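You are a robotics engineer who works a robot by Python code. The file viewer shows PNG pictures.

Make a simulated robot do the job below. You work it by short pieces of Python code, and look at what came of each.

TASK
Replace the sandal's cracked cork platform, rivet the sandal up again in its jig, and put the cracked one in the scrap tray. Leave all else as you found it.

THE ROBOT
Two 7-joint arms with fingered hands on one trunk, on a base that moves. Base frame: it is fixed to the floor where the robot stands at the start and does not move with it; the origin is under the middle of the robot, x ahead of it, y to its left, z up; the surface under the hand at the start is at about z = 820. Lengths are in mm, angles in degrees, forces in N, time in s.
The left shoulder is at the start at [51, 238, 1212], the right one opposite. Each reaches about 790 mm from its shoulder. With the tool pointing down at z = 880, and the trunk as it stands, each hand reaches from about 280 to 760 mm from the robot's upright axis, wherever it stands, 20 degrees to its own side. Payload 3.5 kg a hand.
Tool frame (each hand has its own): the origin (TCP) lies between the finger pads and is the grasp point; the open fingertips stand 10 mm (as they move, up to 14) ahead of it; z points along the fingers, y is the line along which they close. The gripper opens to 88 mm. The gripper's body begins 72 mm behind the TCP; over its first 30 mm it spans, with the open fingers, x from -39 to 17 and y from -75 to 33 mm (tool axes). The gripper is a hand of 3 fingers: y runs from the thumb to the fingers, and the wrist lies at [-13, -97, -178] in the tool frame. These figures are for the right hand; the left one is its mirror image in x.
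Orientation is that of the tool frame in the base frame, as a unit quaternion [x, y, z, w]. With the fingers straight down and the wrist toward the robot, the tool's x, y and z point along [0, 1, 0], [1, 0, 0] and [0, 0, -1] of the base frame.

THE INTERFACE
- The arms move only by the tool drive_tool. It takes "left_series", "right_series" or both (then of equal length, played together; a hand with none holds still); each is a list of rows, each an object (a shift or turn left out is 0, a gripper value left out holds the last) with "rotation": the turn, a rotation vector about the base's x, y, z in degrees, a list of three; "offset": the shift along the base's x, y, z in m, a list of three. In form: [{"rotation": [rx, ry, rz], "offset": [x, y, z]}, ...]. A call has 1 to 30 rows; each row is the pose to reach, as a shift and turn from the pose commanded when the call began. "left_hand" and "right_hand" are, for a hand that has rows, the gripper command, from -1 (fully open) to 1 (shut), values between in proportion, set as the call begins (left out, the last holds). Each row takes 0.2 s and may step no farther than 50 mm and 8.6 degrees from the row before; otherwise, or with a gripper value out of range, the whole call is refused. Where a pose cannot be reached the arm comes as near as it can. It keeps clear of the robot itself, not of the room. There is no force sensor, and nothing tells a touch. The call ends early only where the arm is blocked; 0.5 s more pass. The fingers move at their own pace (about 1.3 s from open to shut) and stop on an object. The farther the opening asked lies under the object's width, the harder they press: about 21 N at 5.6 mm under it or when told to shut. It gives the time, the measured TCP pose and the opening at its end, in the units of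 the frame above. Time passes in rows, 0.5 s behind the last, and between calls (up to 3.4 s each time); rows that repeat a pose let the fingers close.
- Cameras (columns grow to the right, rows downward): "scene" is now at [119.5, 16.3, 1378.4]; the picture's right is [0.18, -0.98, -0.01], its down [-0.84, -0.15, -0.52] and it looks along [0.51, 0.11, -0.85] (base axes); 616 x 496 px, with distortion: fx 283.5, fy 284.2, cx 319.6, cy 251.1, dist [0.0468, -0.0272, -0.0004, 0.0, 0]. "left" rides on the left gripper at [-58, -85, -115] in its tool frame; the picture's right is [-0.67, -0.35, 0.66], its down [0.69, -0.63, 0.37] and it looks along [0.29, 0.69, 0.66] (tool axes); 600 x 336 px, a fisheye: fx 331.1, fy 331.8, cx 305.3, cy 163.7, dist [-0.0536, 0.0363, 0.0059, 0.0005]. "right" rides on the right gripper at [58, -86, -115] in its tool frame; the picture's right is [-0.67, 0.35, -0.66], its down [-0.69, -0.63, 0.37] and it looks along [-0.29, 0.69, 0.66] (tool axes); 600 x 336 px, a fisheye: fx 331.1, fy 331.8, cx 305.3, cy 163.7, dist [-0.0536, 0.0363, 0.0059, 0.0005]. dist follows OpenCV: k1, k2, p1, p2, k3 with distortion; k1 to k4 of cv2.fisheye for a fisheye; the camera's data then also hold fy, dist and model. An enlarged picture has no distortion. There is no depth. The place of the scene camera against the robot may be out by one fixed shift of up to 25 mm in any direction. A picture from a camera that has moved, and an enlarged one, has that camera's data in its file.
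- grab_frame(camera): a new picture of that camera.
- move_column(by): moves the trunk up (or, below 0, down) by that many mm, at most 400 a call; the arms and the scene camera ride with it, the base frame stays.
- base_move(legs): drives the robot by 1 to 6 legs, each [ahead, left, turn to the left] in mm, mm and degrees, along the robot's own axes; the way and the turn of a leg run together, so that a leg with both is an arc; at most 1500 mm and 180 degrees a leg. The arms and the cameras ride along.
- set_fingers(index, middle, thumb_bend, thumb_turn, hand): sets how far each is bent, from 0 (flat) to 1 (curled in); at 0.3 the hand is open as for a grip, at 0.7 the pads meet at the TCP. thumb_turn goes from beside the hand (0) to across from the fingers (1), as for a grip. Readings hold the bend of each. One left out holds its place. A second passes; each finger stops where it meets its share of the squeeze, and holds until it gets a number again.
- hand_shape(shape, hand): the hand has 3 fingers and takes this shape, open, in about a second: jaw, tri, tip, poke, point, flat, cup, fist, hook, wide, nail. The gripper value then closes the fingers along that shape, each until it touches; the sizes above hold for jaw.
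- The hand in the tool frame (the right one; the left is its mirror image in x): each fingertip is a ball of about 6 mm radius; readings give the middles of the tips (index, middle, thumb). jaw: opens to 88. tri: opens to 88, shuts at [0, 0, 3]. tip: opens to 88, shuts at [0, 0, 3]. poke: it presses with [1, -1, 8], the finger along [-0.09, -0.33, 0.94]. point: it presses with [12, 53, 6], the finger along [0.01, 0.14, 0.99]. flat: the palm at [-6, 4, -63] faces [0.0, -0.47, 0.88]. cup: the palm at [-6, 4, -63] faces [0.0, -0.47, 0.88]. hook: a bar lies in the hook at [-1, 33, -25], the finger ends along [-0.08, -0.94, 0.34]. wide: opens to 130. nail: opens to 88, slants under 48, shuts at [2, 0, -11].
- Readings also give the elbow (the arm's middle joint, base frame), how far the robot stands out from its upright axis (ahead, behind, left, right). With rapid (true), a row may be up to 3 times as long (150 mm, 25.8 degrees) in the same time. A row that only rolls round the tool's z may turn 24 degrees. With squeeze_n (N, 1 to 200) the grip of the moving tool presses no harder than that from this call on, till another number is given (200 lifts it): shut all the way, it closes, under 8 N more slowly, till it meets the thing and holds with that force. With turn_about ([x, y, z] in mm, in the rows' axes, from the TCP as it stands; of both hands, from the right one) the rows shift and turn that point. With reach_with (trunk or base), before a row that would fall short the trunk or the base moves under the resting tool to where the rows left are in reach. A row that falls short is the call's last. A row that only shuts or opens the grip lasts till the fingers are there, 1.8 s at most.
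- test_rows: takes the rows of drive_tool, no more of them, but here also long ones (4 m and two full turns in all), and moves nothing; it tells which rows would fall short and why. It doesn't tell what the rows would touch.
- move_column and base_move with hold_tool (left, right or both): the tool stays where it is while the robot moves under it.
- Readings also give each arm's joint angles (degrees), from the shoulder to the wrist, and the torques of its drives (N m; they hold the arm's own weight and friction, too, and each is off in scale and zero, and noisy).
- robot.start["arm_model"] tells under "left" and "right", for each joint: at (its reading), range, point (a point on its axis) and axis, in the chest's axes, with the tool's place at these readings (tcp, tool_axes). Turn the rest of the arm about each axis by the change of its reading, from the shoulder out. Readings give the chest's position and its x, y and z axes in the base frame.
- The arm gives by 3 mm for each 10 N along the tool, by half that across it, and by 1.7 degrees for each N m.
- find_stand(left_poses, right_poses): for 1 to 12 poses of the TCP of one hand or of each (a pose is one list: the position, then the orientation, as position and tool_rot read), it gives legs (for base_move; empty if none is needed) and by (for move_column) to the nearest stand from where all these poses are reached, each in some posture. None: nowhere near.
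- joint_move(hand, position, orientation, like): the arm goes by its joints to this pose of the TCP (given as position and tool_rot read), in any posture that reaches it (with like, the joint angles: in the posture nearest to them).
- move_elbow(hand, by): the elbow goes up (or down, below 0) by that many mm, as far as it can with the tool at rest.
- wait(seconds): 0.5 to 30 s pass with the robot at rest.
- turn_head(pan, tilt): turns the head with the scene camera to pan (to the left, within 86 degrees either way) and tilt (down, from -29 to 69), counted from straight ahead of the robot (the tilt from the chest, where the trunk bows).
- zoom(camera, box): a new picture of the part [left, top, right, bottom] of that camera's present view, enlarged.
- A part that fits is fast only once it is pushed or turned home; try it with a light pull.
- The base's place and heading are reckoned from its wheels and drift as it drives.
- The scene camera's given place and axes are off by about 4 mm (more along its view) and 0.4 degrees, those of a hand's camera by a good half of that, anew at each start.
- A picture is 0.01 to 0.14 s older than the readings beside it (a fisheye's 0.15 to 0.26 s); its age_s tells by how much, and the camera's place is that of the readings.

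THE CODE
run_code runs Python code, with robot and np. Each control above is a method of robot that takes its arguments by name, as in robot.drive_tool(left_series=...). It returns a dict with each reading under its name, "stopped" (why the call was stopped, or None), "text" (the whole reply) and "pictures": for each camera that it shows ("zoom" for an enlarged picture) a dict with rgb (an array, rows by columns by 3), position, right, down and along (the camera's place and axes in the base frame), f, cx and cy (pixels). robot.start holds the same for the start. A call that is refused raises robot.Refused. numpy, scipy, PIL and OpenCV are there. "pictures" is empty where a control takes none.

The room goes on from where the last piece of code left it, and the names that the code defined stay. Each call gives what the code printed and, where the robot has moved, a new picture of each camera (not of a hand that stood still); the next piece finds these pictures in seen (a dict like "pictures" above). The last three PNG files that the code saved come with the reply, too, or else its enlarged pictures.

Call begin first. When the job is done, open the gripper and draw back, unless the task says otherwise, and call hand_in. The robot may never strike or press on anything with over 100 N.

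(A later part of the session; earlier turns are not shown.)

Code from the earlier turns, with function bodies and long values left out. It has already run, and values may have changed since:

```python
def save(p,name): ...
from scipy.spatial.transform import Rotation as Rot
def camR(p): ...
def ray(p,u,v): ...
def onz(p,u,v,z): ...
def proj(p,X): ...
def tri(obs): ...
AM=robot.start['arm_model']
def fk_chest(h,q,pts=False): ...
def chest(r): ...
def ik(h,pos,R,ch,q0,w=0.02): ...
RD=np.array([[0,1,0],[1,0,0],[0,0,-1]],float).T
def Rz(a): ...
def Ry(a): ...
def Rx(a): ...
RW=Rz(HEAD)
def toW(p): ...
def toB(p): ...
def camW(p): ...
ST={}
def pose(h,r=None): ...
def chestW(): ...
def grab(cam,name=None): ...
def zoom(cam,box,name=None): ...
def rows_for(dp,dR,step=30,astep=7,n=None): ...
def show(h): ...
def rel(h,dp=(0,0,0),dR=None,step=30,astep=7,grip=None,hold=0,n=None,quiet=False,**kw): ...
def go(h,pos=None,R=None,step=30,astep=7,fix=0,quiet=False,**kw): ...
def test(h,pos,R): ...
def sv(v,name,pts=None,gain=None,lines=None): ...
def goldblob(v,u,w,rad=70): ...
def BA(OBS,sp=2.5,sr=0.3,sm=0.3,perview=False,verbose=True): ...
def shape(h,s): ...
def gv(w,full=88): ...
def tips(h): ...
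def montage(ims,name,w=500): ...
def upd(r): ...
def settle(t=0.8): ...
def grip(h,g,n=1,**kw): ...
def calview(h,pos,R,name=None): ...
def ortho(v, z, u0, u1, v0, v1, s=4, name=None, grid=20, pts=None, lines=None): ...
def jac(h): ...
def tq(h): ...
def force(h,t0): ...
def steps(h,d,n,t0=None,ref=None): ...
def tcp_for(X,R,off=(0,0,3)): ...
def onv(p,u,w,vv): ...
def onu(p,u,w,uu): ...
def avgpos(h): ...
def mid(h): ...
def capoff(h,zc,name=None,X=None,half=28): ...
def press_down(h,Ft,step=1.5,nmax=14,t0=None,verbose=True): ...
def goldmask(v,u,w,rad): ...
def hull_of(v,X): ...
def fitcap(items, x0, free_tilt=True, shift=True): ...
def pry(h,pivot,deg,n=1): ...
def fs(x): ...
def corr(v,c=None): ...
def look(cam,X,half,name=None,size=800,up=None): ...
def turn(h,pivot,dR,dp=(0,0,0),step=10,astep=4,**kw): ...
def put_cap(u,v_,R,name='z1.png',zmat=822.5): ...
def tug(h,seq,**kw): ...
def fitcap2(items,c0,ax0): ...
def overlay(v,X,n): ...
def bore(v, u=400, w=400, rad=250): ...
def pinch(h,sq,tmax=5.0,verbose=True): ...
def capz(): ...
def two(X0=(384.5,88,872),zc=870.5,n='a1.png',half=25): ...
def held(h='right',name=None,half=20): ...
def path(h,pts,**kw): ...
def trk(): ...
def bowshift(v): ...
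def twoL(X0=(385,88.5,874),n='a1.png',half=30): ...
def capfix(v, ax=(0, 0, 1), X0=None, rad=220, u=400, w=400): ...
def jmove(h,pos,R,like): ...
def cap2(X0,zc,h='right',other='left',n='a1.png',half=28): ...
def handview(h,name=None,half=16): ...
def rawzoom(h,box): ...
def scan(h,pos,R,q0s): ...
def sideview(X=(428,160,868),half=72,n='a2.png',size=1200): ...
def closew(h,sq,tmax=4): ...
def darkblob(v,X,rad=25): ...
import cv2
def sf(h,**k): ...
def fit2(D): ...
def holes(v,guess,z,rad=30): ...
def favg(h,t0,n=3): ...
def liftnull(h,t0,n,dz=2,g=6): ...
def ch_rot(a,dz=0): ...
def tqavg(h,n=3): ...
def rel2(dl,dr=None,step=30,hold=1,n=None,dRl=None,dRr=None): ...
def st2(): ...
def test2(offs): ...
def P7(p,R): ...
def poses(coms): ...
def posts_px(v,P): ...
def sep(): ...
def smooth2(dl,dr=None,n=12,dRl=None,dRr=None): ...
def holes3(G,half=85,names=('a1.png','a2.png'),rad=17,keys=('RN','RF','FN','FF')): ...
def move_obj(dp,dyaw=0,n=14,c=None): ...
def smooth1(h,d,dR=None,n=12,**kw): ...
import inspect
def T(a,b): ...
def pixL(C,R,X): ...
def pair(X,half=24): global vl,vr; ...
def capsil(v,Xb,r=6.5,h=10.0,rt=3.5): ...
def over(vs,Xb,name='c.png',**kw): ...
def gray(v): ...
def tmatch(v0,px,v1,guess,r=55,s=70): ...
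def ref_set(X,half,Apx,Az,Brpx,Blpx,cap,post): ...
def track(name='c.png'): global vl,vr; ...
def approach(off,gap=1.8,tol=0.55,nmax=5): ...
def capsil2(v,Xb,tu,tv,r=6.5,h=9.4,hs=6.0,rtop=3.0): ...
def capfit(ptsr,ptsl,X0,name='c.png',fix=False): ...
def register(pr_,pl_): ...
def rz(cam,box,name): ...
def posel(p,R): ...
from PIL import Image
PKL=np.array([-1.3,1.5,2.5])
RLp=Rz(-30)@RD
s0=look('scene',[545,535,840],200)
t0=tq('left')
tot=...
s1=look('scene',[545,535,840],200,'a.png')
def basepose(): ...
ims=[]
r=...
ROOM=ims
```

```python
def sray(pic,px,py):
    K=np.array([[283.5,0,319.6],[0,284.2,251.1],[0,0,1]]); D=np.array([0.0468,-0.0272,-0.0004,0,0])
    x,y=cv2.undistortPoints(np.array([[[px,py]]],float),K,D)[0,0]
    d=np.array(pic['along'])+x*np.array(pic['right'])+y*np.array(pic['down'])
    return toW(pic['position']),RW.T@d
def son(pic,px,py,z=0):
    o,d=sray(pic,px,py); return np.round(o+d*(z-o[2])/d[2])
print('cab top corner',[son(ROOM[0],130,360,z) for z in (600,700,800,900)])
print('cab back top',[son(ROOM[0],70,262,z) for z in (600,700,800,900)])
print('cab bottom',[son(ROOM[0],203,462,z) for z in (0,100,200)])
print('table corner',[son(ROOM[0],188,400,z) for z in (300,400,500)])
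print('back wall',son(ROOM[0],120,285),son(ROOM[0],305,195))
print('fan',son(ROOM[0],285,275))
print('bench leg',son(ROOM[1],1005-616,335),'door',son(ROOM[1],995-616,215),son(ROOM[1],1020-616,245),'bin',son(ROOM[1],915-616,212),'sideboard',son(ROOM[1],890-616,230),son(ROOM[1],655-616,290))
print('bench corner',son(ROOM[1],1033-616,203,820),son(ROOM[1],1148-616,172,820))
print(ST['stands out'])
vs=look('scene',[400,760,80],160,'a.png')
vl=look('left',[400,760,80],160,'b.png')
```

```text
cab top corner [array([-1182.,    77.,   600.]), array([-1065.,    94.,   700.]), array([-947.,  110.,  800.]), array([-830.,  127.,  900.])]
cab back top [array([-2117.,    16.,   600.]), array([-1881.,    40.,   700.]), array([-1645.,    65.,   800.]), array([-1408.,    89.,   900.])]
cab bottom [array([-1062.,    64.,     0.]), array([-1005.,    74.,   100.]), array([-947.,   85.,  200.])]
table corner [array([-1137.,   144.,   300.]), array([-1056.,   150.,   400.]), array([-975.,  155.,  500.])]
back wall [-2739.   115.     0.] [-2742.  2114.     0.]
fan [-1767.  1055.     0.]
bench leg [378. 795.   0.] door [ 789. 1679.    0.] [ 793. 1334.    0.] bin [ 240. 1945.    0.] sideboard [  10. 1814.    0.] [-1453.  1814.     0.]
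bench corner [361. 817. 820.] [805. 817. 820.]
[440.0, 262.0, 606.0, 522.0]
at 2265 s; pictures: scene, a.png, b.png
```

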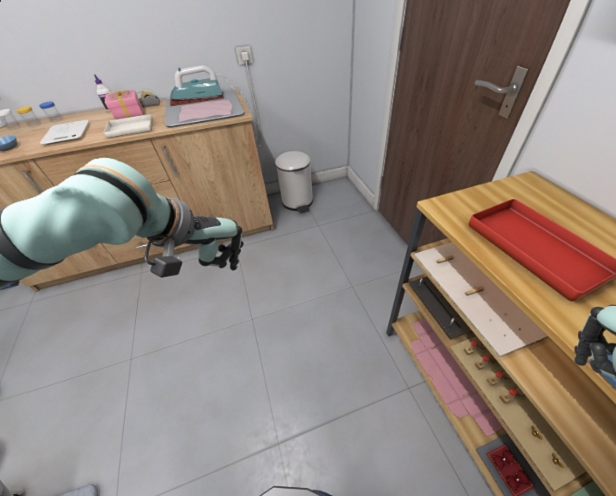

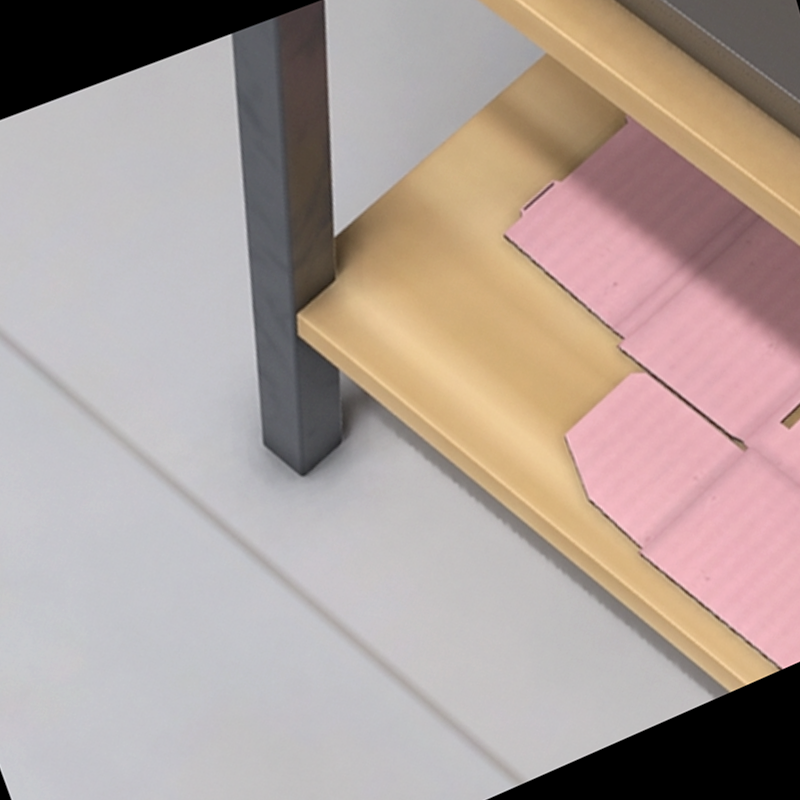

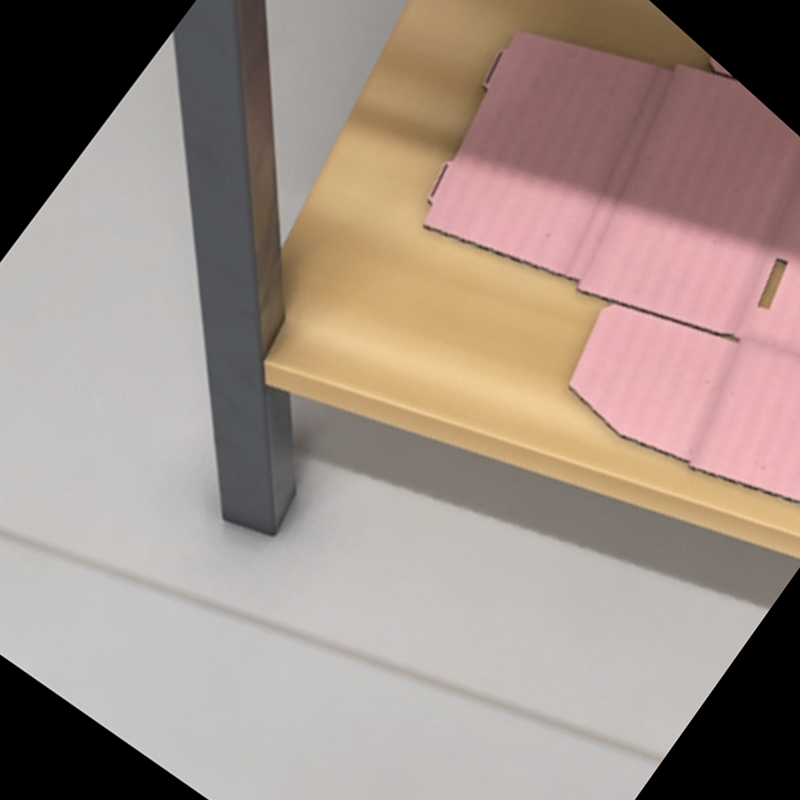

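```python
LEG=[onz(vs,304,476,0),onz(vs,263,446,0),onz(vs,343,441,0),onz(vl,276,536,0),onz(vl,223,520,0)]; print(np.round(LEG))
print(tri([(vs,298,315),(vl,266,358)]))
r=upd(robot.move_column(by=-250)); print(r['text'])
upd(robot.turn_head(pan=0,tilt=69))
```

```text
[[379. 796.   0.]
 [378. 818.   0.]
 [403. 796.   0.]
 [366. 802.   0.]
 [365. 826.   0.]]
(array([402.14, 819.32,  74.49]), array([0.42, 0.42]))
time: 2269.1
left_position: [70.7, 675.2, 658.0]
left_tool_rot: [0.645, 0.756, -0.104, -0.038]
left_gripper_width: 0.1
left_shape: poke
left_bend: [0.71, 0.93, 1.0, 1.0]
left_fingertips: [[-1.5, -0.8, 1.8], [7.3, -3.7, -39.6], [-4.1, -2.5, -34.5]]
left_joint angles: [-10.0, 87.6, 35.0, 143.8, 96.9, -74.8, 54.7]
left_joint torques: [2.96, 7.47, 2.86, 0.13, 0.13, 0.32, 0.11]
left_elbow: [-270.6, 762.1, 866.0]
right_position: [314.1, 240.8, 590.5]
right_tool_rot: [0.379, 0.907, -0.143, -0.112]
right_gripper_width: 0.0
right_shape: poke
right_bend: [0.71, 0.93, 1.0, 1.0]
right_fingertips: [[2.4, 1.2, 1.7], [-7.1, -2.7, -40.0], [4.7, -1.7, -34.9]]
right_joint angles: [36.8, 57.8, -14.8, 144.2, 93.7, -120.7, 90.1]
right_joint torques: [3.2, 4.7, 4.27, 1.41, 0.03, 0.04, -0.08]
right_elbow: [305.3, -74.0, 692.6]
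trunk travel left (down, up): [-2.0, 453.0]
robot x, y, heading: [-145.8, 210.4, 29.5]
stands out: [479.0, 262.0, 609.0, 544.0]
chest position: [-37.2, 272.0, 888.5]
chest axes: [[0.7507, 0.4214, -0.5088], [-0.4897, 0.8719, -0.0004], [0.4434, 0.2494, 0.8609]]
head pan, tilt: [19.9, 40.0]
the left hand was carried 16.0 mm aside
the right hand was carried 15.0 mm aside
at 2270 s; pictures: scene, right, left
```

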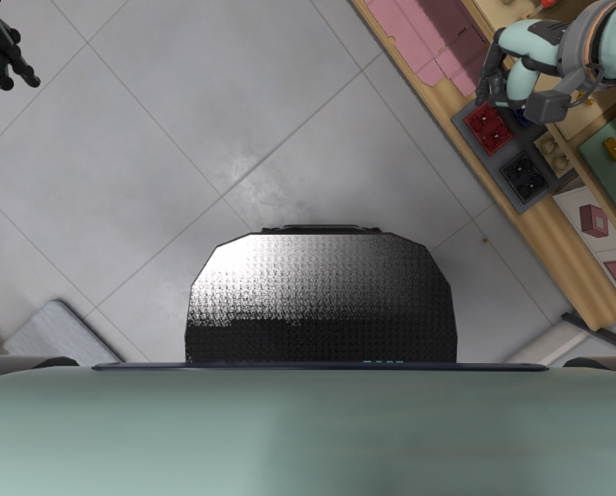

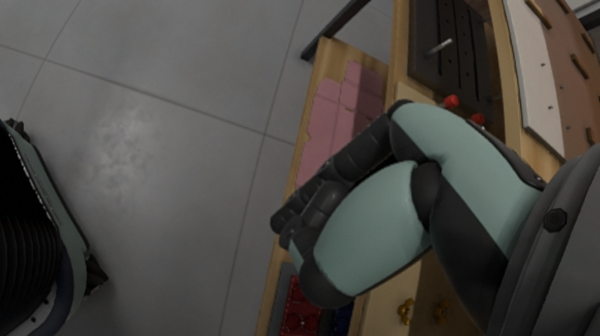

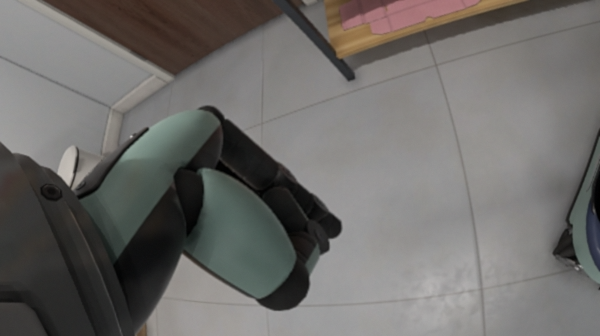

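```python
def L2W(p):
    b=basepose(); return np.r_[b[:2],0]+Rz(b[2])@np.array(p,float)
def W2L(p):
    b=basepose(); return Rz(b[2]).T@(np.array(p,float)-np.r_[b[:2],0])
def RLW(R): return Rz(basepose()[2])@R
c,C=chestW(); CHLOW=(W2L(c),Rz(basepose()[2]).T@C); print(CHLOW)
from scipy.optimize import minimize
lo,hi=np.array(AM['right']['range']).T
def fkL(h,q,ch=CHLOW):
    p,R,P=fk_chest(h,q,True); return ch[1]@p+ch[0],ch[1]@R,P@ch[1].T+ch[0]
for off in ([0,0,3],[12,53,6]):
    best=min((minimize(lambda q:(lambda p,R,P:(p+R@np.array(off))[2])(*fkL('right',q)),np.random.uniform(lo/2,hi/2),bounds=list(zip(lo,hi))) for _ in range(5)),key=lambda s:s.fun)
    print(off,round(best.fun,1),best.x.round(),fkL('right',best.x)[0].round())
def iks(h,p,R,ch,n=25,seed=0):
    rng=np.random.default_rng(seed); lo,hi=np.array(AM[h]['range']).T; out=[]
    for i in range(n):
        q0=np.r_[rng.uniform(0,80),rng.uniform(10,70),rng.uniform(-70,40),rng.uniform(30,110),rng.uniform(-150,150),rng.uniform(-140,140),rng.uniform(-150,150)]
        q,e,ea,P=ik(h,p,R,ch,q0,w=0.005)
        if e<1 and ea<0.5: out.append((q,P))
    return out
RT=np.array([[0,0,1],[-1,0,0],[0,-1,0]],float); print(np.linalg.det(RT))
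for h,p,R in (('left',[495,40,284],Rz(-15)@RT),('right',[465,-85,183],Rx(25)@RD)):
    print(h)
    for q,P in iks(h,p,R,CHLOW,14): print(q.round(),'elbow',P[3].round(),'wrist',P[5].round())
```

```text
(array([127.08,   1.63, 887.7 ]), array([[ 0.86,  0.  ,  0.51],
       [-0.  ,  1.  , -0.  ],
       [-0.51, -0.  ,  0.86]]))
[0, 0, 3] 71.8 [  32.   -3.   89.   11. -150.   16.   -6.] [ 169. -237.   74.]
[12, 53, 6] 38.8 [ 32.  -3.  89.  11. 113.  -1. 127.] [ 145. -268.   78.]
1.0
left
[ 44.  17. -75.  61. 114.  54.  96.] elbow [254. 273. 577.] wrist [320.  74. 381.]
[  20.  -14.   -5.   60. -119.   -6.  -75.] elbow [130. 160. 578.] wrist [320.  74. 381.]
[ 22.  -5. -21.  60. -85. -17. -87.] elbow [142. 198. 569.] wrist [320.  74. 381.]
[ 20. -18.   3.  60. -13.   4. 166.] elbow [129. 141. 584.] wrist [320.  74. 381.]
[  20.  -17.    0.   60. -155.   -4.  -45.] elbow [129. 148. 582.] wrist [320.  74. 381.]
[ 23.  -3. -23.  60. -82. -19. -86.] elbow [145. 204. 568.] wrist [320.  74. 381.]
[ 22.  -6. -19.  60. -87. -16. -87.] elbow [140. 194. 570.] wrist [320.  74. 381.]
[ 25.   2. -32.  61. -73. -26. -83.] elbow [159. 224. 565.] wrist [320.  74. 381.]
[ 37.  13. -60.  61. -49. -45. -66.] elbow [218. 266. 569.] wrist [320.  74. 381.]
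[ 45.  17. -76.  61. -37. -55. -55.] elbow [257. 273. 578.] wrist [320.  74. 381.]
[ 50.  18. -86.  61. -29. -60. -48.] elbow [281. 271. 586.] wrist [320.  74. 381.]
[ 20. -16.  -2.  60.  38.   4. 119.] elbow [129. 152. 581.] wrist [320.  74. 381.]
[  20.  -17.    1.   60. -162.   -4.  -39.] elbow [129. 147. 583.] wrist [320.  74. 381.]
[ 20. -12.  -8.  60.  68.   8.  94.] elbow [131. 168. 576.] wrist [320.  74. 381.]
right
[  57.   20. -101.   43.  117.   33.  -12.] elbow [ 311. -275.  601.] wrist [ 368. -172.  339.]
[  35.    9.  -28.   42. -161.   -1. -150.] elbow [ 215. -252.  568.] wrist [ 368. -172.  339.]
[  35.    9.  -29.   42. -139.   -1. -170.] elbow [ 216. -253.  569.] wrist [ 368. -172.  339.]
[ 34.   6. -21.  42. -75.   3. 114.] elbow [ 209. -242.  567.] wrist [ 368. -172.  339.]
[ 35.   8. -25.  42. -40.   1.  85.] elbow [ 213. -249.  568.] wrist [ 368. -172.  339.]
[ 35.   9. -29.  42.  27.   1.  22.] elbow [ 216. -252.  569.] wrist [ 368. -172.  339.]
[  35.    9.  -29.   42. -139.   -1. -170.] elbow [ 216. -253.  569.] wrist [ 368. -172.  339.]
[  35.    9.  -28.   42. -162.   -1. -149.] elbow [ 215. -252.  568.] wrist [ 368. -172.  339.]
[  60.   20. -109.   43.  -41.  -36. -170.] elbow [ 321. -269.  605.] wrist [ 368. -172.  339.]
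[  35.    8.  -26.   42.  148.   -1. -101.] elbow [ 213. -249.  568.] wrist [ 368. -172.  339.]
[ 35.   9. -28.  42.   6.   1.  42.] elbow [ 215. -251.  568.] wrist [ 368. -172.  339.]
[ 42.  17. -56.  43. -76. -14. 160.] elbow [ 248. -278.  577.] wrist [ 368. -172.  339.]
[  33.   -4.    7.   42. -107.   16.  113.] elbow [ 198. -204.  568.] wrist [ 368. -172.  339.]
[ 35.   9. -28.  42.  23.   1.  25.] elbow [ 215. -252.  568.] wrist [ 368. -172.  339.]
at 2270 s; pictures: none, as the robot has not moved
```

```python
from scipy.spatial.transform import Slerp
CHHI=(np.array([8.,1.,1175.]),Ry(6.5))
def seg(p0,R0,p1,R1,n=12):
    sl=Slerp([0,1],Rot.from_matrix([R0,R1])); return [(np.array(p0,float)+(np.array(p1,float)-p0)*t,sl(t).as_matrix()) for t in np.linspace(0,1,n+1)[1:]]
def cont(h,q,steps,ch,every=4,label=''):
    lo,hi=np.array(AM[h]['range']).T; worst=0
    for i,(p,R) in enumerate(steps):
        chi=ch if not callable(ch) else ch((i+1)/len(steps))
        qn,e,ea,P=ik(h,p,R,chi,q,w=0.03); dq=np.abs(qn-q).max(); q=qn
        if (i+1)%every==0 or e>2 or ea>1: print(label,np.round(p),q.round(),'elb',P[3].round(),'err',round(e,1),round(ea,1),'dq',round(dq))
    return q
def chmix(t): return (CHHI[0]+(CHLOW[0]-CHHI[0])*t,Ry(6.5+24.1*t))
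q0=np.array([35.5,70.6,-29.7,91,98.4,-61.6,4.6])
for nm,pk,yaw,sg in (('L',[507,259,838],-83.7,1),('R',[537,200,838],96.3,-1)):
    print('---',nm)
    R0=Rz(-30)@RD; R1=Rz(yaw)@RD
    q=cont('left',q0,seg([537,374,900],R0,pk,R1),CHHI,12,'pick')
    R2=Rx(90*sg)@Rz(-90*sg)@RD; p2=[500,300 if sg>0 else 180,1110]
    q=cont('left',q,seg(pk,R1,p2,R2),CHHI,4,'tip')
    p3=[560,160,1110]; R3=Rz(-10)@RT
    q=cont('left',q,seg(p2,R2,p3,R3),CHHI,4,'yaw')
    p4=[540,120,800]
    q=cont('left',q,seg(p3,R3,p4,R3),CHHI,6,'down')
    q=cont('left',q,seg(p4,R3,[520,80,430],R3),chmix,6,'trunk')
    q=cont('left',q,seg([520,80,430],R3,[495,40,284],R3),CHLOW,6,'floor')
```

```text
--- L
pick [507. 259. 838.] [ 43.  52. -35.  78. 120. -85. -42.] elb [ 235.  442. 1037.] err 0.0 0.0 dq 3
tip [505. 273. 929.] [  63.   58.  -51.   91.  116. -106.  -10.] elb [ 282.  438. 1120.] err 0.0 0.0 dq 7
tip [ 502.  286. 1019.] [  87.   56.  -74.   91.  129. -133.   14.] elb [ 323.  394. 1205.] err 0.0 0.0 dq 7
tip [ 500.  300. 1110.] [ 111.   48. -104.   89.  146. -152.   27.] elb [ 335.  330. 1294.] err 0.0 0.0 dq 8
yaw [ 520.  253. 1110.] [  99.   52.  -83.  108.  125. -156.   12.] elb [ 334.  364. 1247.] err 0.0 0.0 dq 6
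yaw [ 540.  207. 1110.] [  73.   51.  -53.  122.   89. -143.  -34.] elb [ 318.  398. 1144.] err 0.0 0.0 dq 16
yaw [ 560.  160. 1110.] [  62.   56.  -41.  124.   70. -100.  -89.] elb [ 285.  434. 1117.] err 0.0 0.0 dq 13
down [550. 140. 955.] [ 47.  48. -52. 119.  39. -85. -90.] elb [ 253.  419. 1029.] err 0.0 0.0 dq 5
down [540. 120. 800.] [ 38.  37. -63.  99.  11. -66. -87.] elb [224. 381. 965.] err 0.0 0.0 dq 5
trunk [530. 100. 615.] [ 38.  35. -61. 104.   0. -71. -84.] elb [235. 373. 776.] err 0.0 0.0 dq 2
trunk [520.  80. 430.] [ 39.  32. -61. 104. -12. -73. -81.] elb [243. 358. 598.] err 0.0 0.0 dq 2
floor [508.  60. 357.] [ 40.  25. -66.  85. -24. -65. -71.] elb [241. 319. 583.] err 0.0 0.0 dq 3
floor [495.  40. 284.] [ 42.  13. -70.  59. -38. -57. -56.] elb [243. 258. 573.] err 0.0 0.0 dq 5
--- R
pick [537. 200. 838.] [  48.   -4.   -1.   68.   35. -161.  170.] elb [265. 185. 961.] err 0.0 0.0 dq 12
tip [525. 193. 929.] [  61.  -21.   43.   89.   20. -162.  137.] elb [ 274.  105. 1009.] err 1.3 0.1 dq 12
tip [522. 192. 951.] [  70.  -21.   57.   88.   18. -162.  131.] elb [ 293.   98. 1041.] err 12.2 1.0 dq 14
tip [518. 190. 974.] [  82.  -21.   74.   89.   11. -162.  123.] elb [ 309.   87. 1085.] err 11.6 2.7 dq 18
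tip [515. 188. 997.] [  91.  -21.   87.   93.    7. -162.  117.] elb [ 315.   77. 1120.] err 5.2 1.7 dq 13
tip [ 512.  187. 1019.] [  99.  -20.   97.   96.    4. -162.  113.] elb [ 319.   72. 1153.] err 0.0 0.0 dq 10
tip [ 500.  180. 1110.] [ 124.    2.  134.   94.  -12. -162.  103.] elb [ 333.  131. 1293.] err 0.0 0.0 dq 8
yaw [ 520.  173. 1110.] [ 126.  -10.  131.  112.   -5. -146.  106.] elb [ 310.   75. 1279.] err 0.0 0.0 dq 5
yaw [ 540.  167. 1110.] [ 136.  -21.  139.  123.  -13. -111.  103.] elb [ 260.   19. 1287.] err 0.0 0.0 dq 15
yaw [ 550.  163. 1110.] [142. -21. 145. 123. -20. -94. 104.] elb [ 244.   12. 1305.] err 9.4 3.7 dq 4
yaw [ 555.  162. 1110.] [142. -21. 145. 121. -24. -89. 108.] elb [ 242.   12. 1307.] err 17.3 6.8 dq 5
yaw [ 560.  160. 1110.] [143. -21. 145. 119. -28. -84. 112.] elb [ 239.   11. 1310.] err 25.0 9.8 dq 5
down [ 558.  157. 1084.] [139. -21. 145. 119. -24. -87. 111.] elb [ 252.   15. 1296.] err 29.6 11.6 dq 4
down [ 557.  153. 1058.] [135. -21. 145. 118. -20. -89. 109.] elb [ 263.   19. 1280.] err 33.9 13.3 dq 4
down [ 555.  150. 1032.] [131. -21. 145. 117. -16. -91. 107.] elb [ 274.   24. 1264.] err 37.9 14.9 dq 4
down [ 553.  147. 1007.] [126. -21. 145. 115. -12. -93. 106.] elb [ 283.   29. 1246.] err 41.5 16.3 dq 4
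down [552. 143. 981.] [122. -21. 145. 113.  -9. -94. 104.] elb [ 291.   35. 1228.] err 44.7 17.6 dq 4
down [550. 140. 955.] [117. -21. 145. 111.  -5. -95. 102.] elb [ 298.   40. 1208.] err 47.5 18.7 dq 5
down [548. 137. 929.] [113. -21. 145. 108.  -2. -95. 100.] elb [ 303.   46. 1188.] err 49.8 19.6 dq 5
down [547. 133. 903.] [108. -21. 145. 105.   1. -94.  98.] elb [ 307.   52. 1168.] err 51.6 20.2 dq 5
down [545. 130. 878.] [103. -21. 145. 101.   4. -93.  95.] elb [ 308.   59. 1147.] err 52.8 20.6 dq 5
down [543. 127. 852.] [ 99. -21. 145.  97.   7. -91.  92.] elb [ 308.   65. 1126.] err 53.4 20.7 dq 5
down [542. 123. 826.] [ 94. -21. 145.  92.  11. -88.  88.] elb [ 306.   72. 1105.] err 53.4 20.3 dq 5
down [540. 120. 800.] [ 89. -21. 145.  87.  14. -85.  83.] elb [ 303.   78. 1083.] err 52.7 19.6 dq 5
trunk [538. 117. 769.] [ 89. -21. 145.  87.  16. -87.  83.] elb [ 310.   78. 1052.] err 54.8 20.5 dq 3
trunk [537. 113. 738.] [ 90. -21. 145.  88.  19. -90.  83.] elb [ 317.   77. 1020.] err 56.7 21.4 dq 3
trunk [535. 110. 708.] [ 90. -21. 145.  88.  21. -93.  82.] elb [323.  77. 987.] err 58.6 22.2 dq 2
trunk [533. 107. 677.] [ 91. -21. 145.  89.  24. -95.  82.] elb [329.  76. 955.] err 60.4 23.0 dq 2
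trunk [532. 103. 646.] [ 91. -21. 145.  89.  26. -97.  81.] elb [335.  76. 922.] err 62.1 23.8 dq 3
trunk [530. 100. 615.] [ 91. -21. 145.  89.  29. -99.  81.] elb [340.  76. 889.] err 63.6 24.4 dq 3
trunk [528.  97. 584.] [  91.  -21.  145.   89.   32. -101.   80.] elb [345.  76. 856.] err 65.1 25.1 dq 3
trunk [527.  93. 553.] [  91.  -21.  145.   88.   34. -103.   80.] elb [350.  76. 822.] err 66.5 25.7 dq 3
trunk [525.  90. 522.] [  91.  -21.  145.   88.   37. -105.   79.] elb [353.  76. 789.] err 67.7 26.2 dq 3
trunk [523.  87. 492.] [  91.  -21.  145.   87.   40. -106.   78.] elb [357.  77. 755.] err 68.9 26.6 dq 3
trunk [522.  83. 461.] [  90.  -21.  145.   86.   43. -108.   77.] elb [359.  77. 721.] err 69.8 27.0 dq 3
trunk [520.  80. 430.] [  90.  -21.  145.   84.   46. -109.   75.] elb [361.  78. 688.] err 70.7 27.3 dq 3
floor [518.  77. 418.] [  87.  -21.  145.   79.   48. -106.   70.] elb [353.  81. 676.] err 69.3 26.5 dq 5
floor [516.  73. 406.] [  83.  -21.  145.   73.   51. -102.   64.] elb [343.  86. 665.] err 67.8 25.5 dq 6
floor [514.  70. 394.] [ 80. -21. 145.  66.  54. -97.  57.] elb [332.  91. 653.] err 65.8 24.3 dq 7
floor [512.  67. 381.] [ 76. -21. 145.  59.  57. -92.  49.] elb [320.  95. 643.] err 63.3 22.9 dq 8
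floor [510.  63. 369.] [ 73. -21. 145.  51.  61. -87.  41.] elb [308. 100. 633.] err 60.2 21.3 dq 9
floor [508.  60. 357.] [ 70. -21. 145.  44.  64. -82.  32.] elb [297. 104. 625.] err 56.4 19.5 dq 8
floor [505.  57. 345.] [ 67. -21. 145.  38.  67. -78.  25.] elb [288. 107. 620.] err 52.0 17.7 dq 7
floor [503.  53. 333.] [ 66. -21. 145.  34.  69. -74.  20.] elb [281. 109. 616.] err 47.2 15.8 dq 5
floor [501.  50. 320.] [ 64. -21. 145.  31.  70. -71.  16.] elb [276. 110. 613.] err 42.1 13.8 dq 4
floor [499.  47. 308.] [ 64. -21. 145.  29.  71. -68.  13.] elb [272. 111. 611.] err 36.8 11.9 dq 3
floor [497.  43. 296.] [ 63. -21. 145.  27.  71. -66.  10.] elb [269. 112. 610.] err 31.3 9.9 dq 3
floor [495.  40. 284.] [ 62. -21. 145.  26.  71. -63.   8.] elb [267. 113. 609.] err 25.5 7.9 dq 3
at 2270 s; pictures: none, as the robot has not moved
```

```python
def goL(h,p,R=None,**kw): return go(h,L2W(p),None if R is None else RLW(R),**kw)
def testL(h,p,R): test(h,L2W(p),RLW(R))
def showL(h):
    p,R=pose(h); Rl=Rz(basepose()[2]).T@R
    print(h,'L pos',W2L(p).round(1),'z',Rl[:,2].round(2),'y',Rl[:,1].round(2),'w',ST[h+'_gripper_width'],'q',np.round(ST[h+'_joint angles']),'elb',W2L(toW(ST[h+'_elbow'])).round(),'chest',round(ST['chest position'][2]))
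showL('left'); showL('right')
shape('left','jaw'); shape('right','jaw')
grip('left',gv(10),n=3); grip('right',gv(25),n=3)
testL('right',[470,-180,400],Rx(15)@RD)
goL('right',[470,-180,400],Rx(15)@RD,step=30,quiet=True); showL('right')
goL('left',[520,220,520],RD,step=30,quiet=True); showL('left')
try:
    jmove('left',L2W([520,120,450]),RLW(Rz(-10)@RT),[39,32,-61,104,-12,-73,-81]); showL('left')
except Exception as e: print(e)
testL('left',[495,40,284],Rz(-10)@RT)
testL('right',[465,-85,183],Rx(25)@RD)
```

```text
left L pos [417.7 298.9 657.1] z [-0.22  0.   -0.98] y [ 0.91 -0.35 -0.21] w 0.1 q [-10.  88.  35. 144.  97. -75.  55.] elb [163. 542. 866.] chest 888
right L pos [ 416.2 -200.1  588.6] z [-0.36  0.   -0.93] y [ 0.9   0.26 -0.34] w 0.0 q [  37.   58.  -15.  144.   94. -121.   90.] elb [ 253. -471.  694.] chest 888
jaw 78.4 [0.33, 0.34, 0.36, 0.99] [[-4.6, 45.1, 3.7], [9.6, 46.3, 3.2], [-1.1, -45.1, 1.4]]
jaw 79.1 [0.35, 0.36, 0.33, 0.97] [[4.9, 42.0, 4.0], [-9.4, 42.5, 4.3], [-0.1, -46.8, 1.6]]
grip 0.773 w 9.8 [0.66, 0.66, 0.66, 1.0] [[-5.5, 10.1, 2.9], [9.2, 11.0, 3.6], [0.5, -10.3, 2.0]] [-178.6  606.4  656.7]
grip 0.432 w 24.0 [0.59, 0.59, 0.6, 1.0] [[5.6, 17.9, 4.1], [-9.1, 18.1, 2.5], [-0.1, -19.7, 2.7]] [205.1 291.5 589.4]
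every row is in reach
right fingertips at the last pose, as now bent (base frame): [[365.0, 297.0, 397.0], [372.0, 285.0, 394.0], [335.0, 274.0, 398.0]]
right L pos [ 467.9 -180.1  398.8] z [ 0.    0.25 -0.97] y [ 1. -0.  0.] w 24.1 q [ 14.  31. -19. 116.  25. -60.  57.] elb [ 119. -380.  603.] chest 886
left L pos [520.5 219.1 519.8] z [ 0. -0. -1.] y [ 1. -0.  0.] w 9.8 q [ 40.  61. -34. 131.  45. -91.  92.] elb [266. 474. 701.] chest 885
left pos [ 25.1 571.4 449.7] rot [ 103.5   38.5 -103.8] w 9.8 elbow [-371.  525.  612.] q [35.9, 40.3, -57.6, 113.3, -8.7, -72.5, -82.9] chestz 884.6 stopped None
left L pos [519.6 119.2 449.7] z [ 0.98 -0.17 -0.  ] y [-0.  0. -1.] w 9.8 q [ 36.  40. -58. 113.  -9. -72. -83.] elb [233. 396. 612.] chest 885
every row is in reach
left fingertips at the last pose, as now bent (base frame): [[267.0, 496.0, 273.0], [271.0, 482.0, 273.0], [267.0, 491.0, 295.0]]
every row is in reach
right fingertips at the last pose, as now bent (base frame): [[315.0, 379.0, 183.0], [323.0, 368.0, 177.0], [286.0, 356.0, 182.0]]
at 2288 s; pictures: scene, right, left
```

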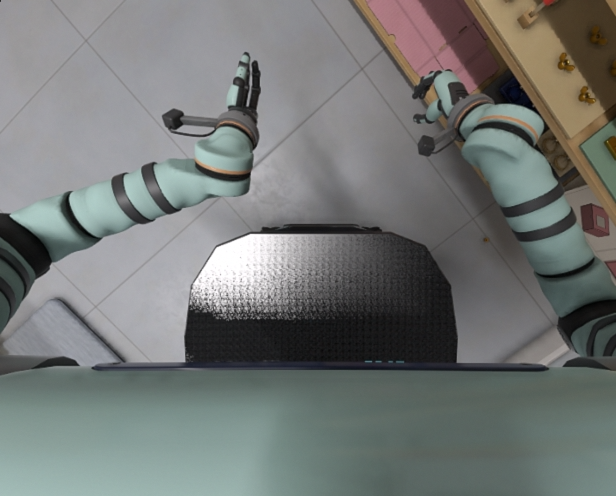

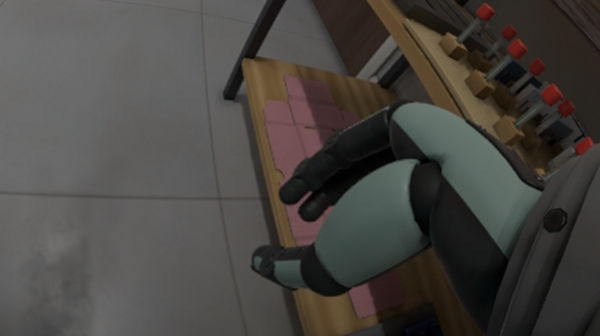

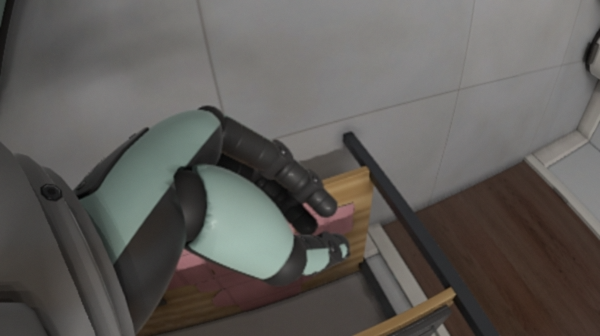

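```python
goL('left',[500,45,286],Rz(-10)@RT,step=25,quiet=True); showL('left')
goL('right',[465,-85,185],Rx(25)@RD,step=25,quiet=True); showL('right')
upd(robot.turn_head(pan=0,tilt=55))
ims=[]
for cam in ('scene','left','right'):
    v=look(cam,L2W([490,0,5]),130)
    sv(v,'t%s.png'%cam,pts=np.array([L2W(p) for p in ([490,0,5],[485,-40,0],[485,119,0],[520,-40,0],[520,119,0])]))
    print(cam,W2L(v['position']).round())
```

```text
left L pos [500.3  46.4 286.2] z [ 0.99 -0.17  0.  ] y [ 0.  0. -1.] w 9.8 q [ 41.  15. -67.  63. -38. -56. -60.] elb [236. 271. 570.] chest 886
right L pos [465.  -86.  183.5] z [-0.    0.43 -0.9 ] y [ 1.  0. -0.] w 24.1 q [ 34.  10. -28.  46.   7.  -1.  43.] elb [ 206. -259.  567.] chest 886
scene [321.  -2. 974.]
left [396. 124. 370.]
right [382. -85. 310.]
at 2294 s; pictures: scene, right, left, tscene.png, tleft.png, tright.png
```

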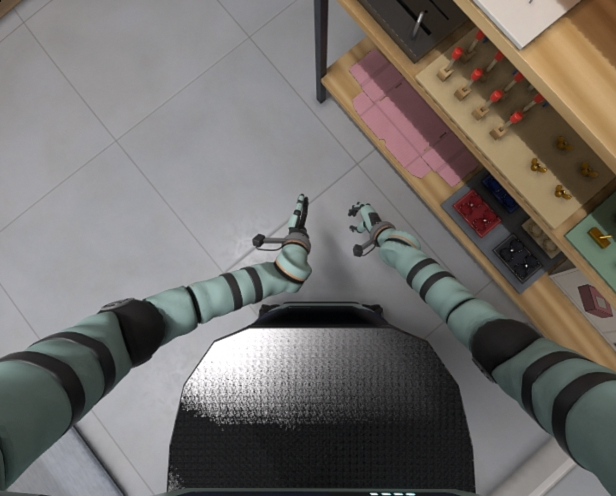

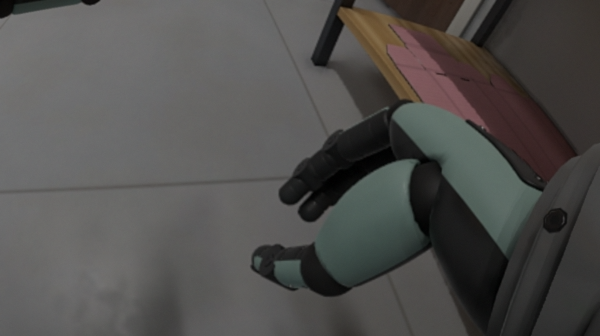

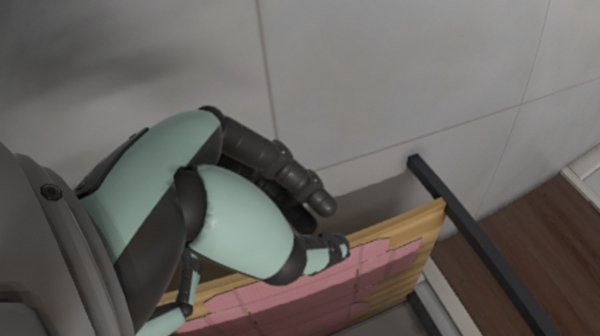

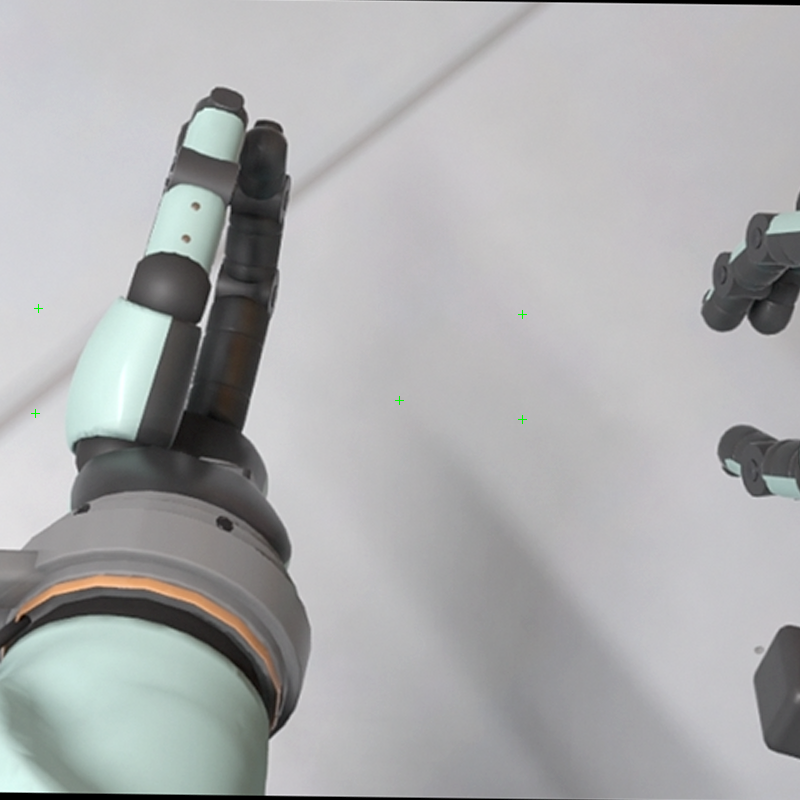

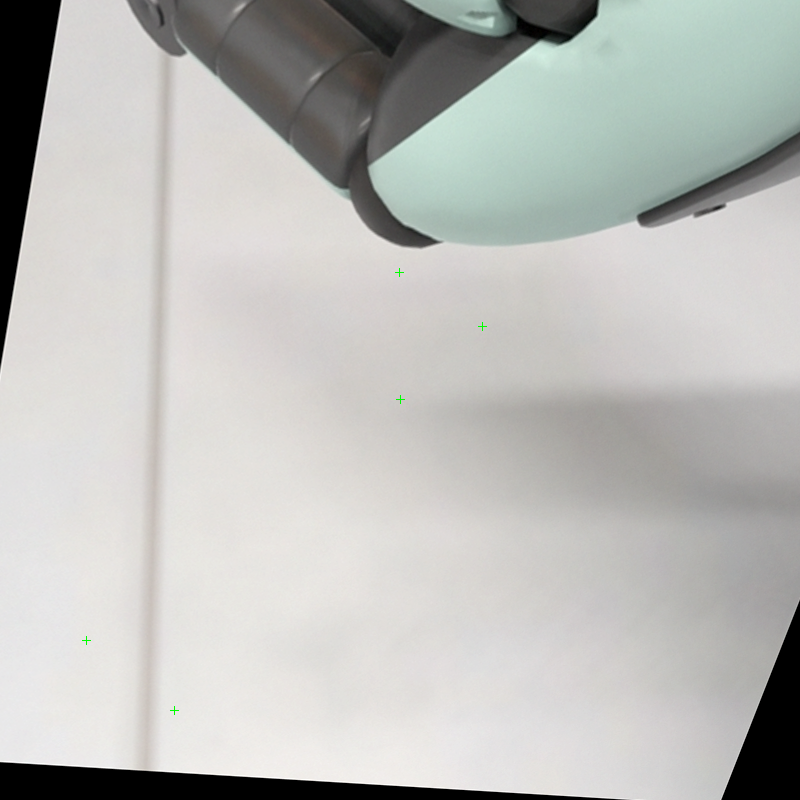

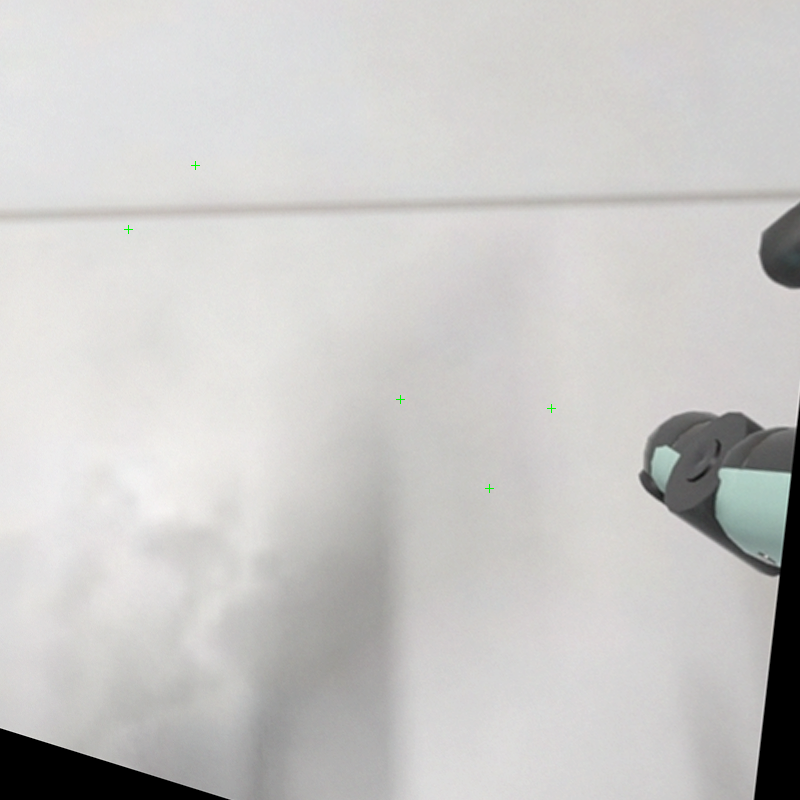

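```python
goL('right',[470,-190,420],Rx(10)@RD,step=30,quiet=True); showL('right')
goL('left',[540,100,430],Rz(-10)@RT,step=30,quiet=True); showL('left')
r=upd(robot.move_column(by=280)); print(r['stopped'],ST['trunk travel left (down, up)']); showL('left'); showL('right')
goL('right',[450,-200,1000],RD,step=40,quiet=True); showL('right')
goL('left',[560,160,1110],Rz(-10)@RT,step=40,quiet=True); showL('left')
R2=Rx(90)@Rz(-90)@RD
testL('left',[520,320,1110],R2)
goL('left',[520,320,1110],R2,step=30,astep=6,quiet=True); showL('left')
testL('left',[507,280,838],Rz(-83.7)@RD)
goL('left',[507,280,900],Rx(10)@Rz(-83.7)@RD,step=30,astep=6,quiet=True); showL('left')
```

```text
right L pos [ 471.9 -191.9  422.2] z [-0.    0.18 -0.98] y [ 1. -0. -0.] w 24.1 q [ 14.  28. -16. 121.  27. -70.  56.] elb [ 122. -372.  596.] chest 886
left L pos [540.5 100.6 429.1] z [ 0.98 -0.18  0.  ] y [ 0.   -0.01 -1.  ] w 9.8 q [ 39.  36. -58. 105. -10. -69. -83.] elb [250. 373. 598.] chest 886
None [-282.0, 173.0]
left L pos [540.3  99.3 709. ] z [ 0.98 -0.18  0.01] y [ 0.01 -0.01 -1.  ] w 9.8 q [ 33.  21. -65.  67. -14. -45. -81.] elb [202. 307. 950.] chest 1204
right L pos [ 471.4 -190.3  700.5] z [-0.    0.17 -0.98] y [ 1. -0. -0.] w 24.1 q [ 11.  17. -17.  86.  29. -58.  39.] elb [ 100. -317.  915.] chest 1204
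right L pos [ 449.4 -197.1 1000.6] z [ 0.01  0.   -1.  ] y [1.   0.   0.01] w 24.1 q [  29.   13.   -3.  128.   71. -150.   80.] elb [ 196. -289.  948.] chest 1207
left L pos [ 561.1  162.1 1110.7] z [ 0.98 -0.18 -0.  ] y [-0.  0. -1.] w 9.8 q [ 56.  54. -41. 122.  64. -96. -93.] elb [ 272.  432. 1128.] chest 1207
every row is in reach
left fingertips at the last pose, as now bent (base frame): [[143.0, 742.0, 1099.0], [155.0, 749.0, 1099.0], [148.0, 744.0, 1121.0]]
left L pos [ 517.8  318.5 1110.8] z [-0.  1.  0.] y [-0.  0. -1.] w 9.8 q [ 106.   46. -106.   82.  134. -141.   15.] elb [ 331.  329. 1311.] chest 1207
every row is in reach
left fingertips at the last pose, as now bent (base frame): [[161.0, 691.0, 834.0], [172.0, 700.0, 835.0], [152.0, 712.0, 835.0]]
left L pos [507.6 280.4 899.3] z [ 0.    0.17 -0.98] y [ 0.11 -0.98 -0.17] w 9.8 q [ 57.  63. -59.  82. 124. -76. -40.] elb [ 249.  457. 1146.] chest 1207
at 2315 s; pictures: scene, right, left
```

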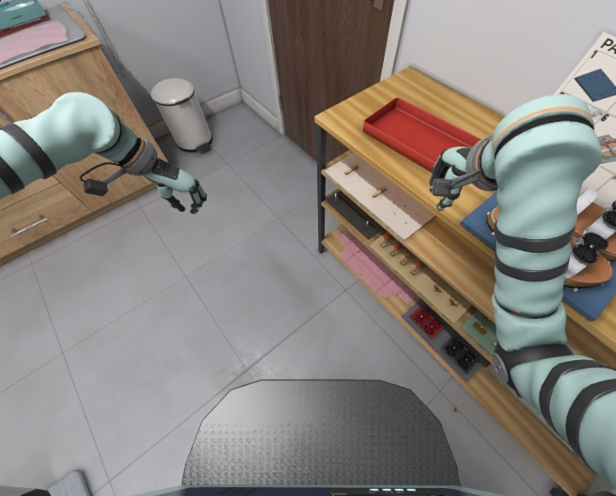

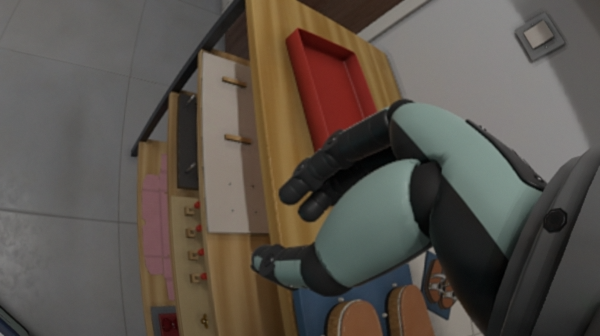

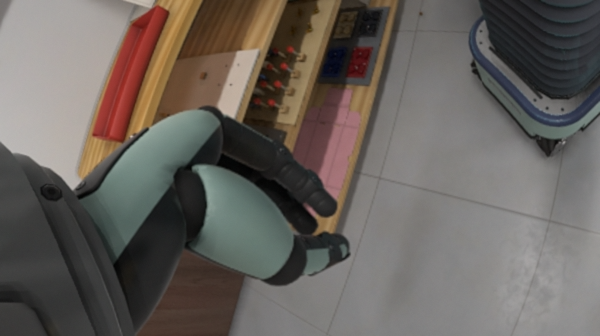

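```python
def drive_to(u,v,hd,**kw):
    b=basepose(); d=Rz(b[2]).T@np.array([u-b[0],v-b[1],0])
    legs=[]
    if np.hypot(d[0],d[1])>3: legs.append([float(d[0]),float(d[1]),0.])
    if abs(hd-b[2])>0.5: legs.append([0.,0.,float(hd-b[2])])
    r=upd(robot.base_move(legs=legs,**kw)); print('base',r['stopped'],basepose().round(1)); return r
goL('left',[420,330,1050],Rz(-50)@RD,step=35,quiet=True); showL('left')
r=upd(robot.move_column(by=-30))
r=upd(robot.base_move(legs=[[0,0,-70.5]])); print(basepose())
drive_to(-90,60,-20)
upd(robot.turn_head(pan=0,tilt=55))
grip('right',gv(87),n=2)
go('right',[434,-272,950],RD,step=30)
vr=look('right',[440,-320,850],120,'a.png')
show('left')
```

```text
left L pos [ 420.2  328.5 1050.8] z [-0.  0. -1.] y [ 0.64 -0.76 -0.  ] w 9.8 q [ 49. 101. -49. 116. 129. -53. -13.] elb [ 107.  530. 1274.] chest 1208
[-211.84   93.2   -21.4 ]
base None [-88.   60.1 -19.9]
grip -0.977 w 82.1 [0.31, 0.31, 0.34, 0.97] [[5.7, 48.9, 2.5], [-9.0, 49.2, 3.2], [-0.2, -49.8, 1.3]] [ 264.1 -278.5  971.8]
right pos [ 436.5 -273.7  949.7] rot [ 0.2  0.  -0.1] w 82.2 elbow [  89. -292.  984.] q [50.5, 14.5, -6.5, 86.5, 56.4, -107.8, 37.9] chestz 1175.0 stopped None
left pos [ 414.   228.3 1020.4] rot [  0.    0.  -69.6] w 9.8 elbow [ 187.  525. 1239.] q [34.0, 102.2, -29.9, 117.7, 129.7, -54.7, -11.5] chestz 1175.1 stopped None
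at 2334 s; pictures: scene, right, left, a.png
```

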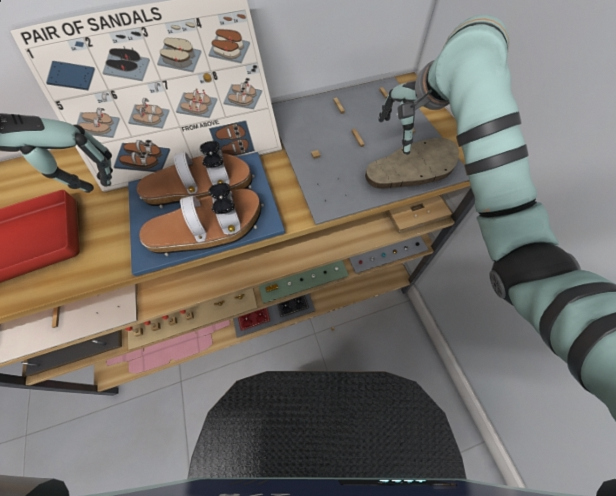

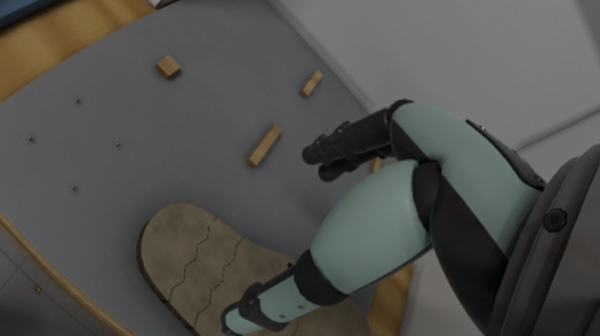

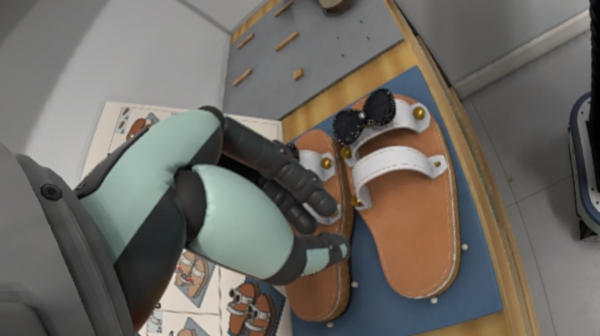

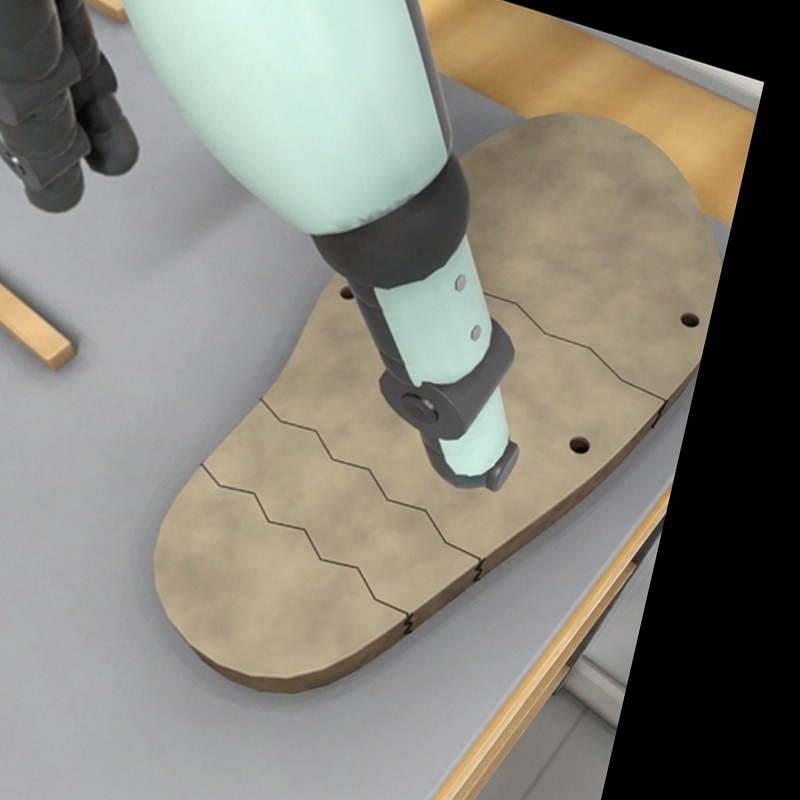

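```python
for n,q in dict(RN=(579,445),FN=(689,320),RF=(347,292)).items(): print(n,onz(vr,*q,852.8).round(1))
for q in [(155,555),(170,615),(215,662),(280,677),(345,657),(408,615),(480,560),(560,500),(665,402),(720,270),(690,185),(630,128),(560,113),(500,133),(163,515),(202,465),(262,399),(295,345),(325,288)]:
    print(q,onz(vr,*q,852.8).round(1))
print('mat edge',onz(vr,432,798,826.8),onz(vr,668,492,826.8))
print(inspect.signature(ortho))
```

```text
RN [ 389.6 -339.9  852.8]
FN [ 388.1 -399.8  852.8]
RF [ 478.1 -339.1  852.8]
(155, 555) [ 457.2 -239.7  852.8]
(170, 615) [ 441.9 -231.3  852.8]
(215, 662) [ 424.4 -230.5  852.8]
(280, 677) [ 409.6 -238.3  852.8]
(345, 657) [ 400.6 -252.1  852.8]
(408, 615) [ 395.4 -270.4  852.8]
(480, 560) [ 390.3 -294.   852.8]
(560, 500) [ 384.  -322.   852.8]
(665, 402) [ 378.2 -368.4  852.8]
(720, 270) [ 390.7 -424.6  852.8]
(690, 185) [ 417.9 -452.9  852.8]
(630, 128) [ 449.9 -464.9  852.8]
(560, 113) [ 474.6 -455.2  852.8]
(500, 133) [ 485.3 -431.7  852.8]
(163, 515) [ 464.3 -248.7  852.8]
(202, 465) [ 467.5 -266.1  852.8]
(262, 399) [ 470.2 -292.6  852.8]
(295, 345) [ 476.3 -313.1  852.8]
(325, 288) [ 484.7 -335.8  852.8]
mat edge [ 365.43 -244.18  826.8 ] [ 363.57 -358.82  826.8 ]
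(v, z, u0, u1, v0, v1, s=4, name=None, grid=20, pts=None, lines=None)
at 2334 s; pictures: none, as the robot has not moved
```

```python
RG=Rz(-3)@RD
go('right',[431.6,-271,880],RG,step=20,quiet=True)
go('right',[431.6,-271,847],RG,step=8)
vr=look('right',[432,-265,850],70,'a.png')
print(tips('right'))
```

```text
right pos [ 432.5 -270.6  848.2] rot [-0.2  0.4 -3. ] w 82.2 elbow [  56. -283.  951.] q [42.2, 13.6, -12.1, 81.1, 44.5, -88.9, 32.4] chestz 1175.0 stopped None
[[ 481.41 -267.71  845.2 ]
 [ 480.92 -282.41  844.53]
 [ 382.54 -268.36  846.79]]
at 2337 s; pictures: scene, right, a.png
```

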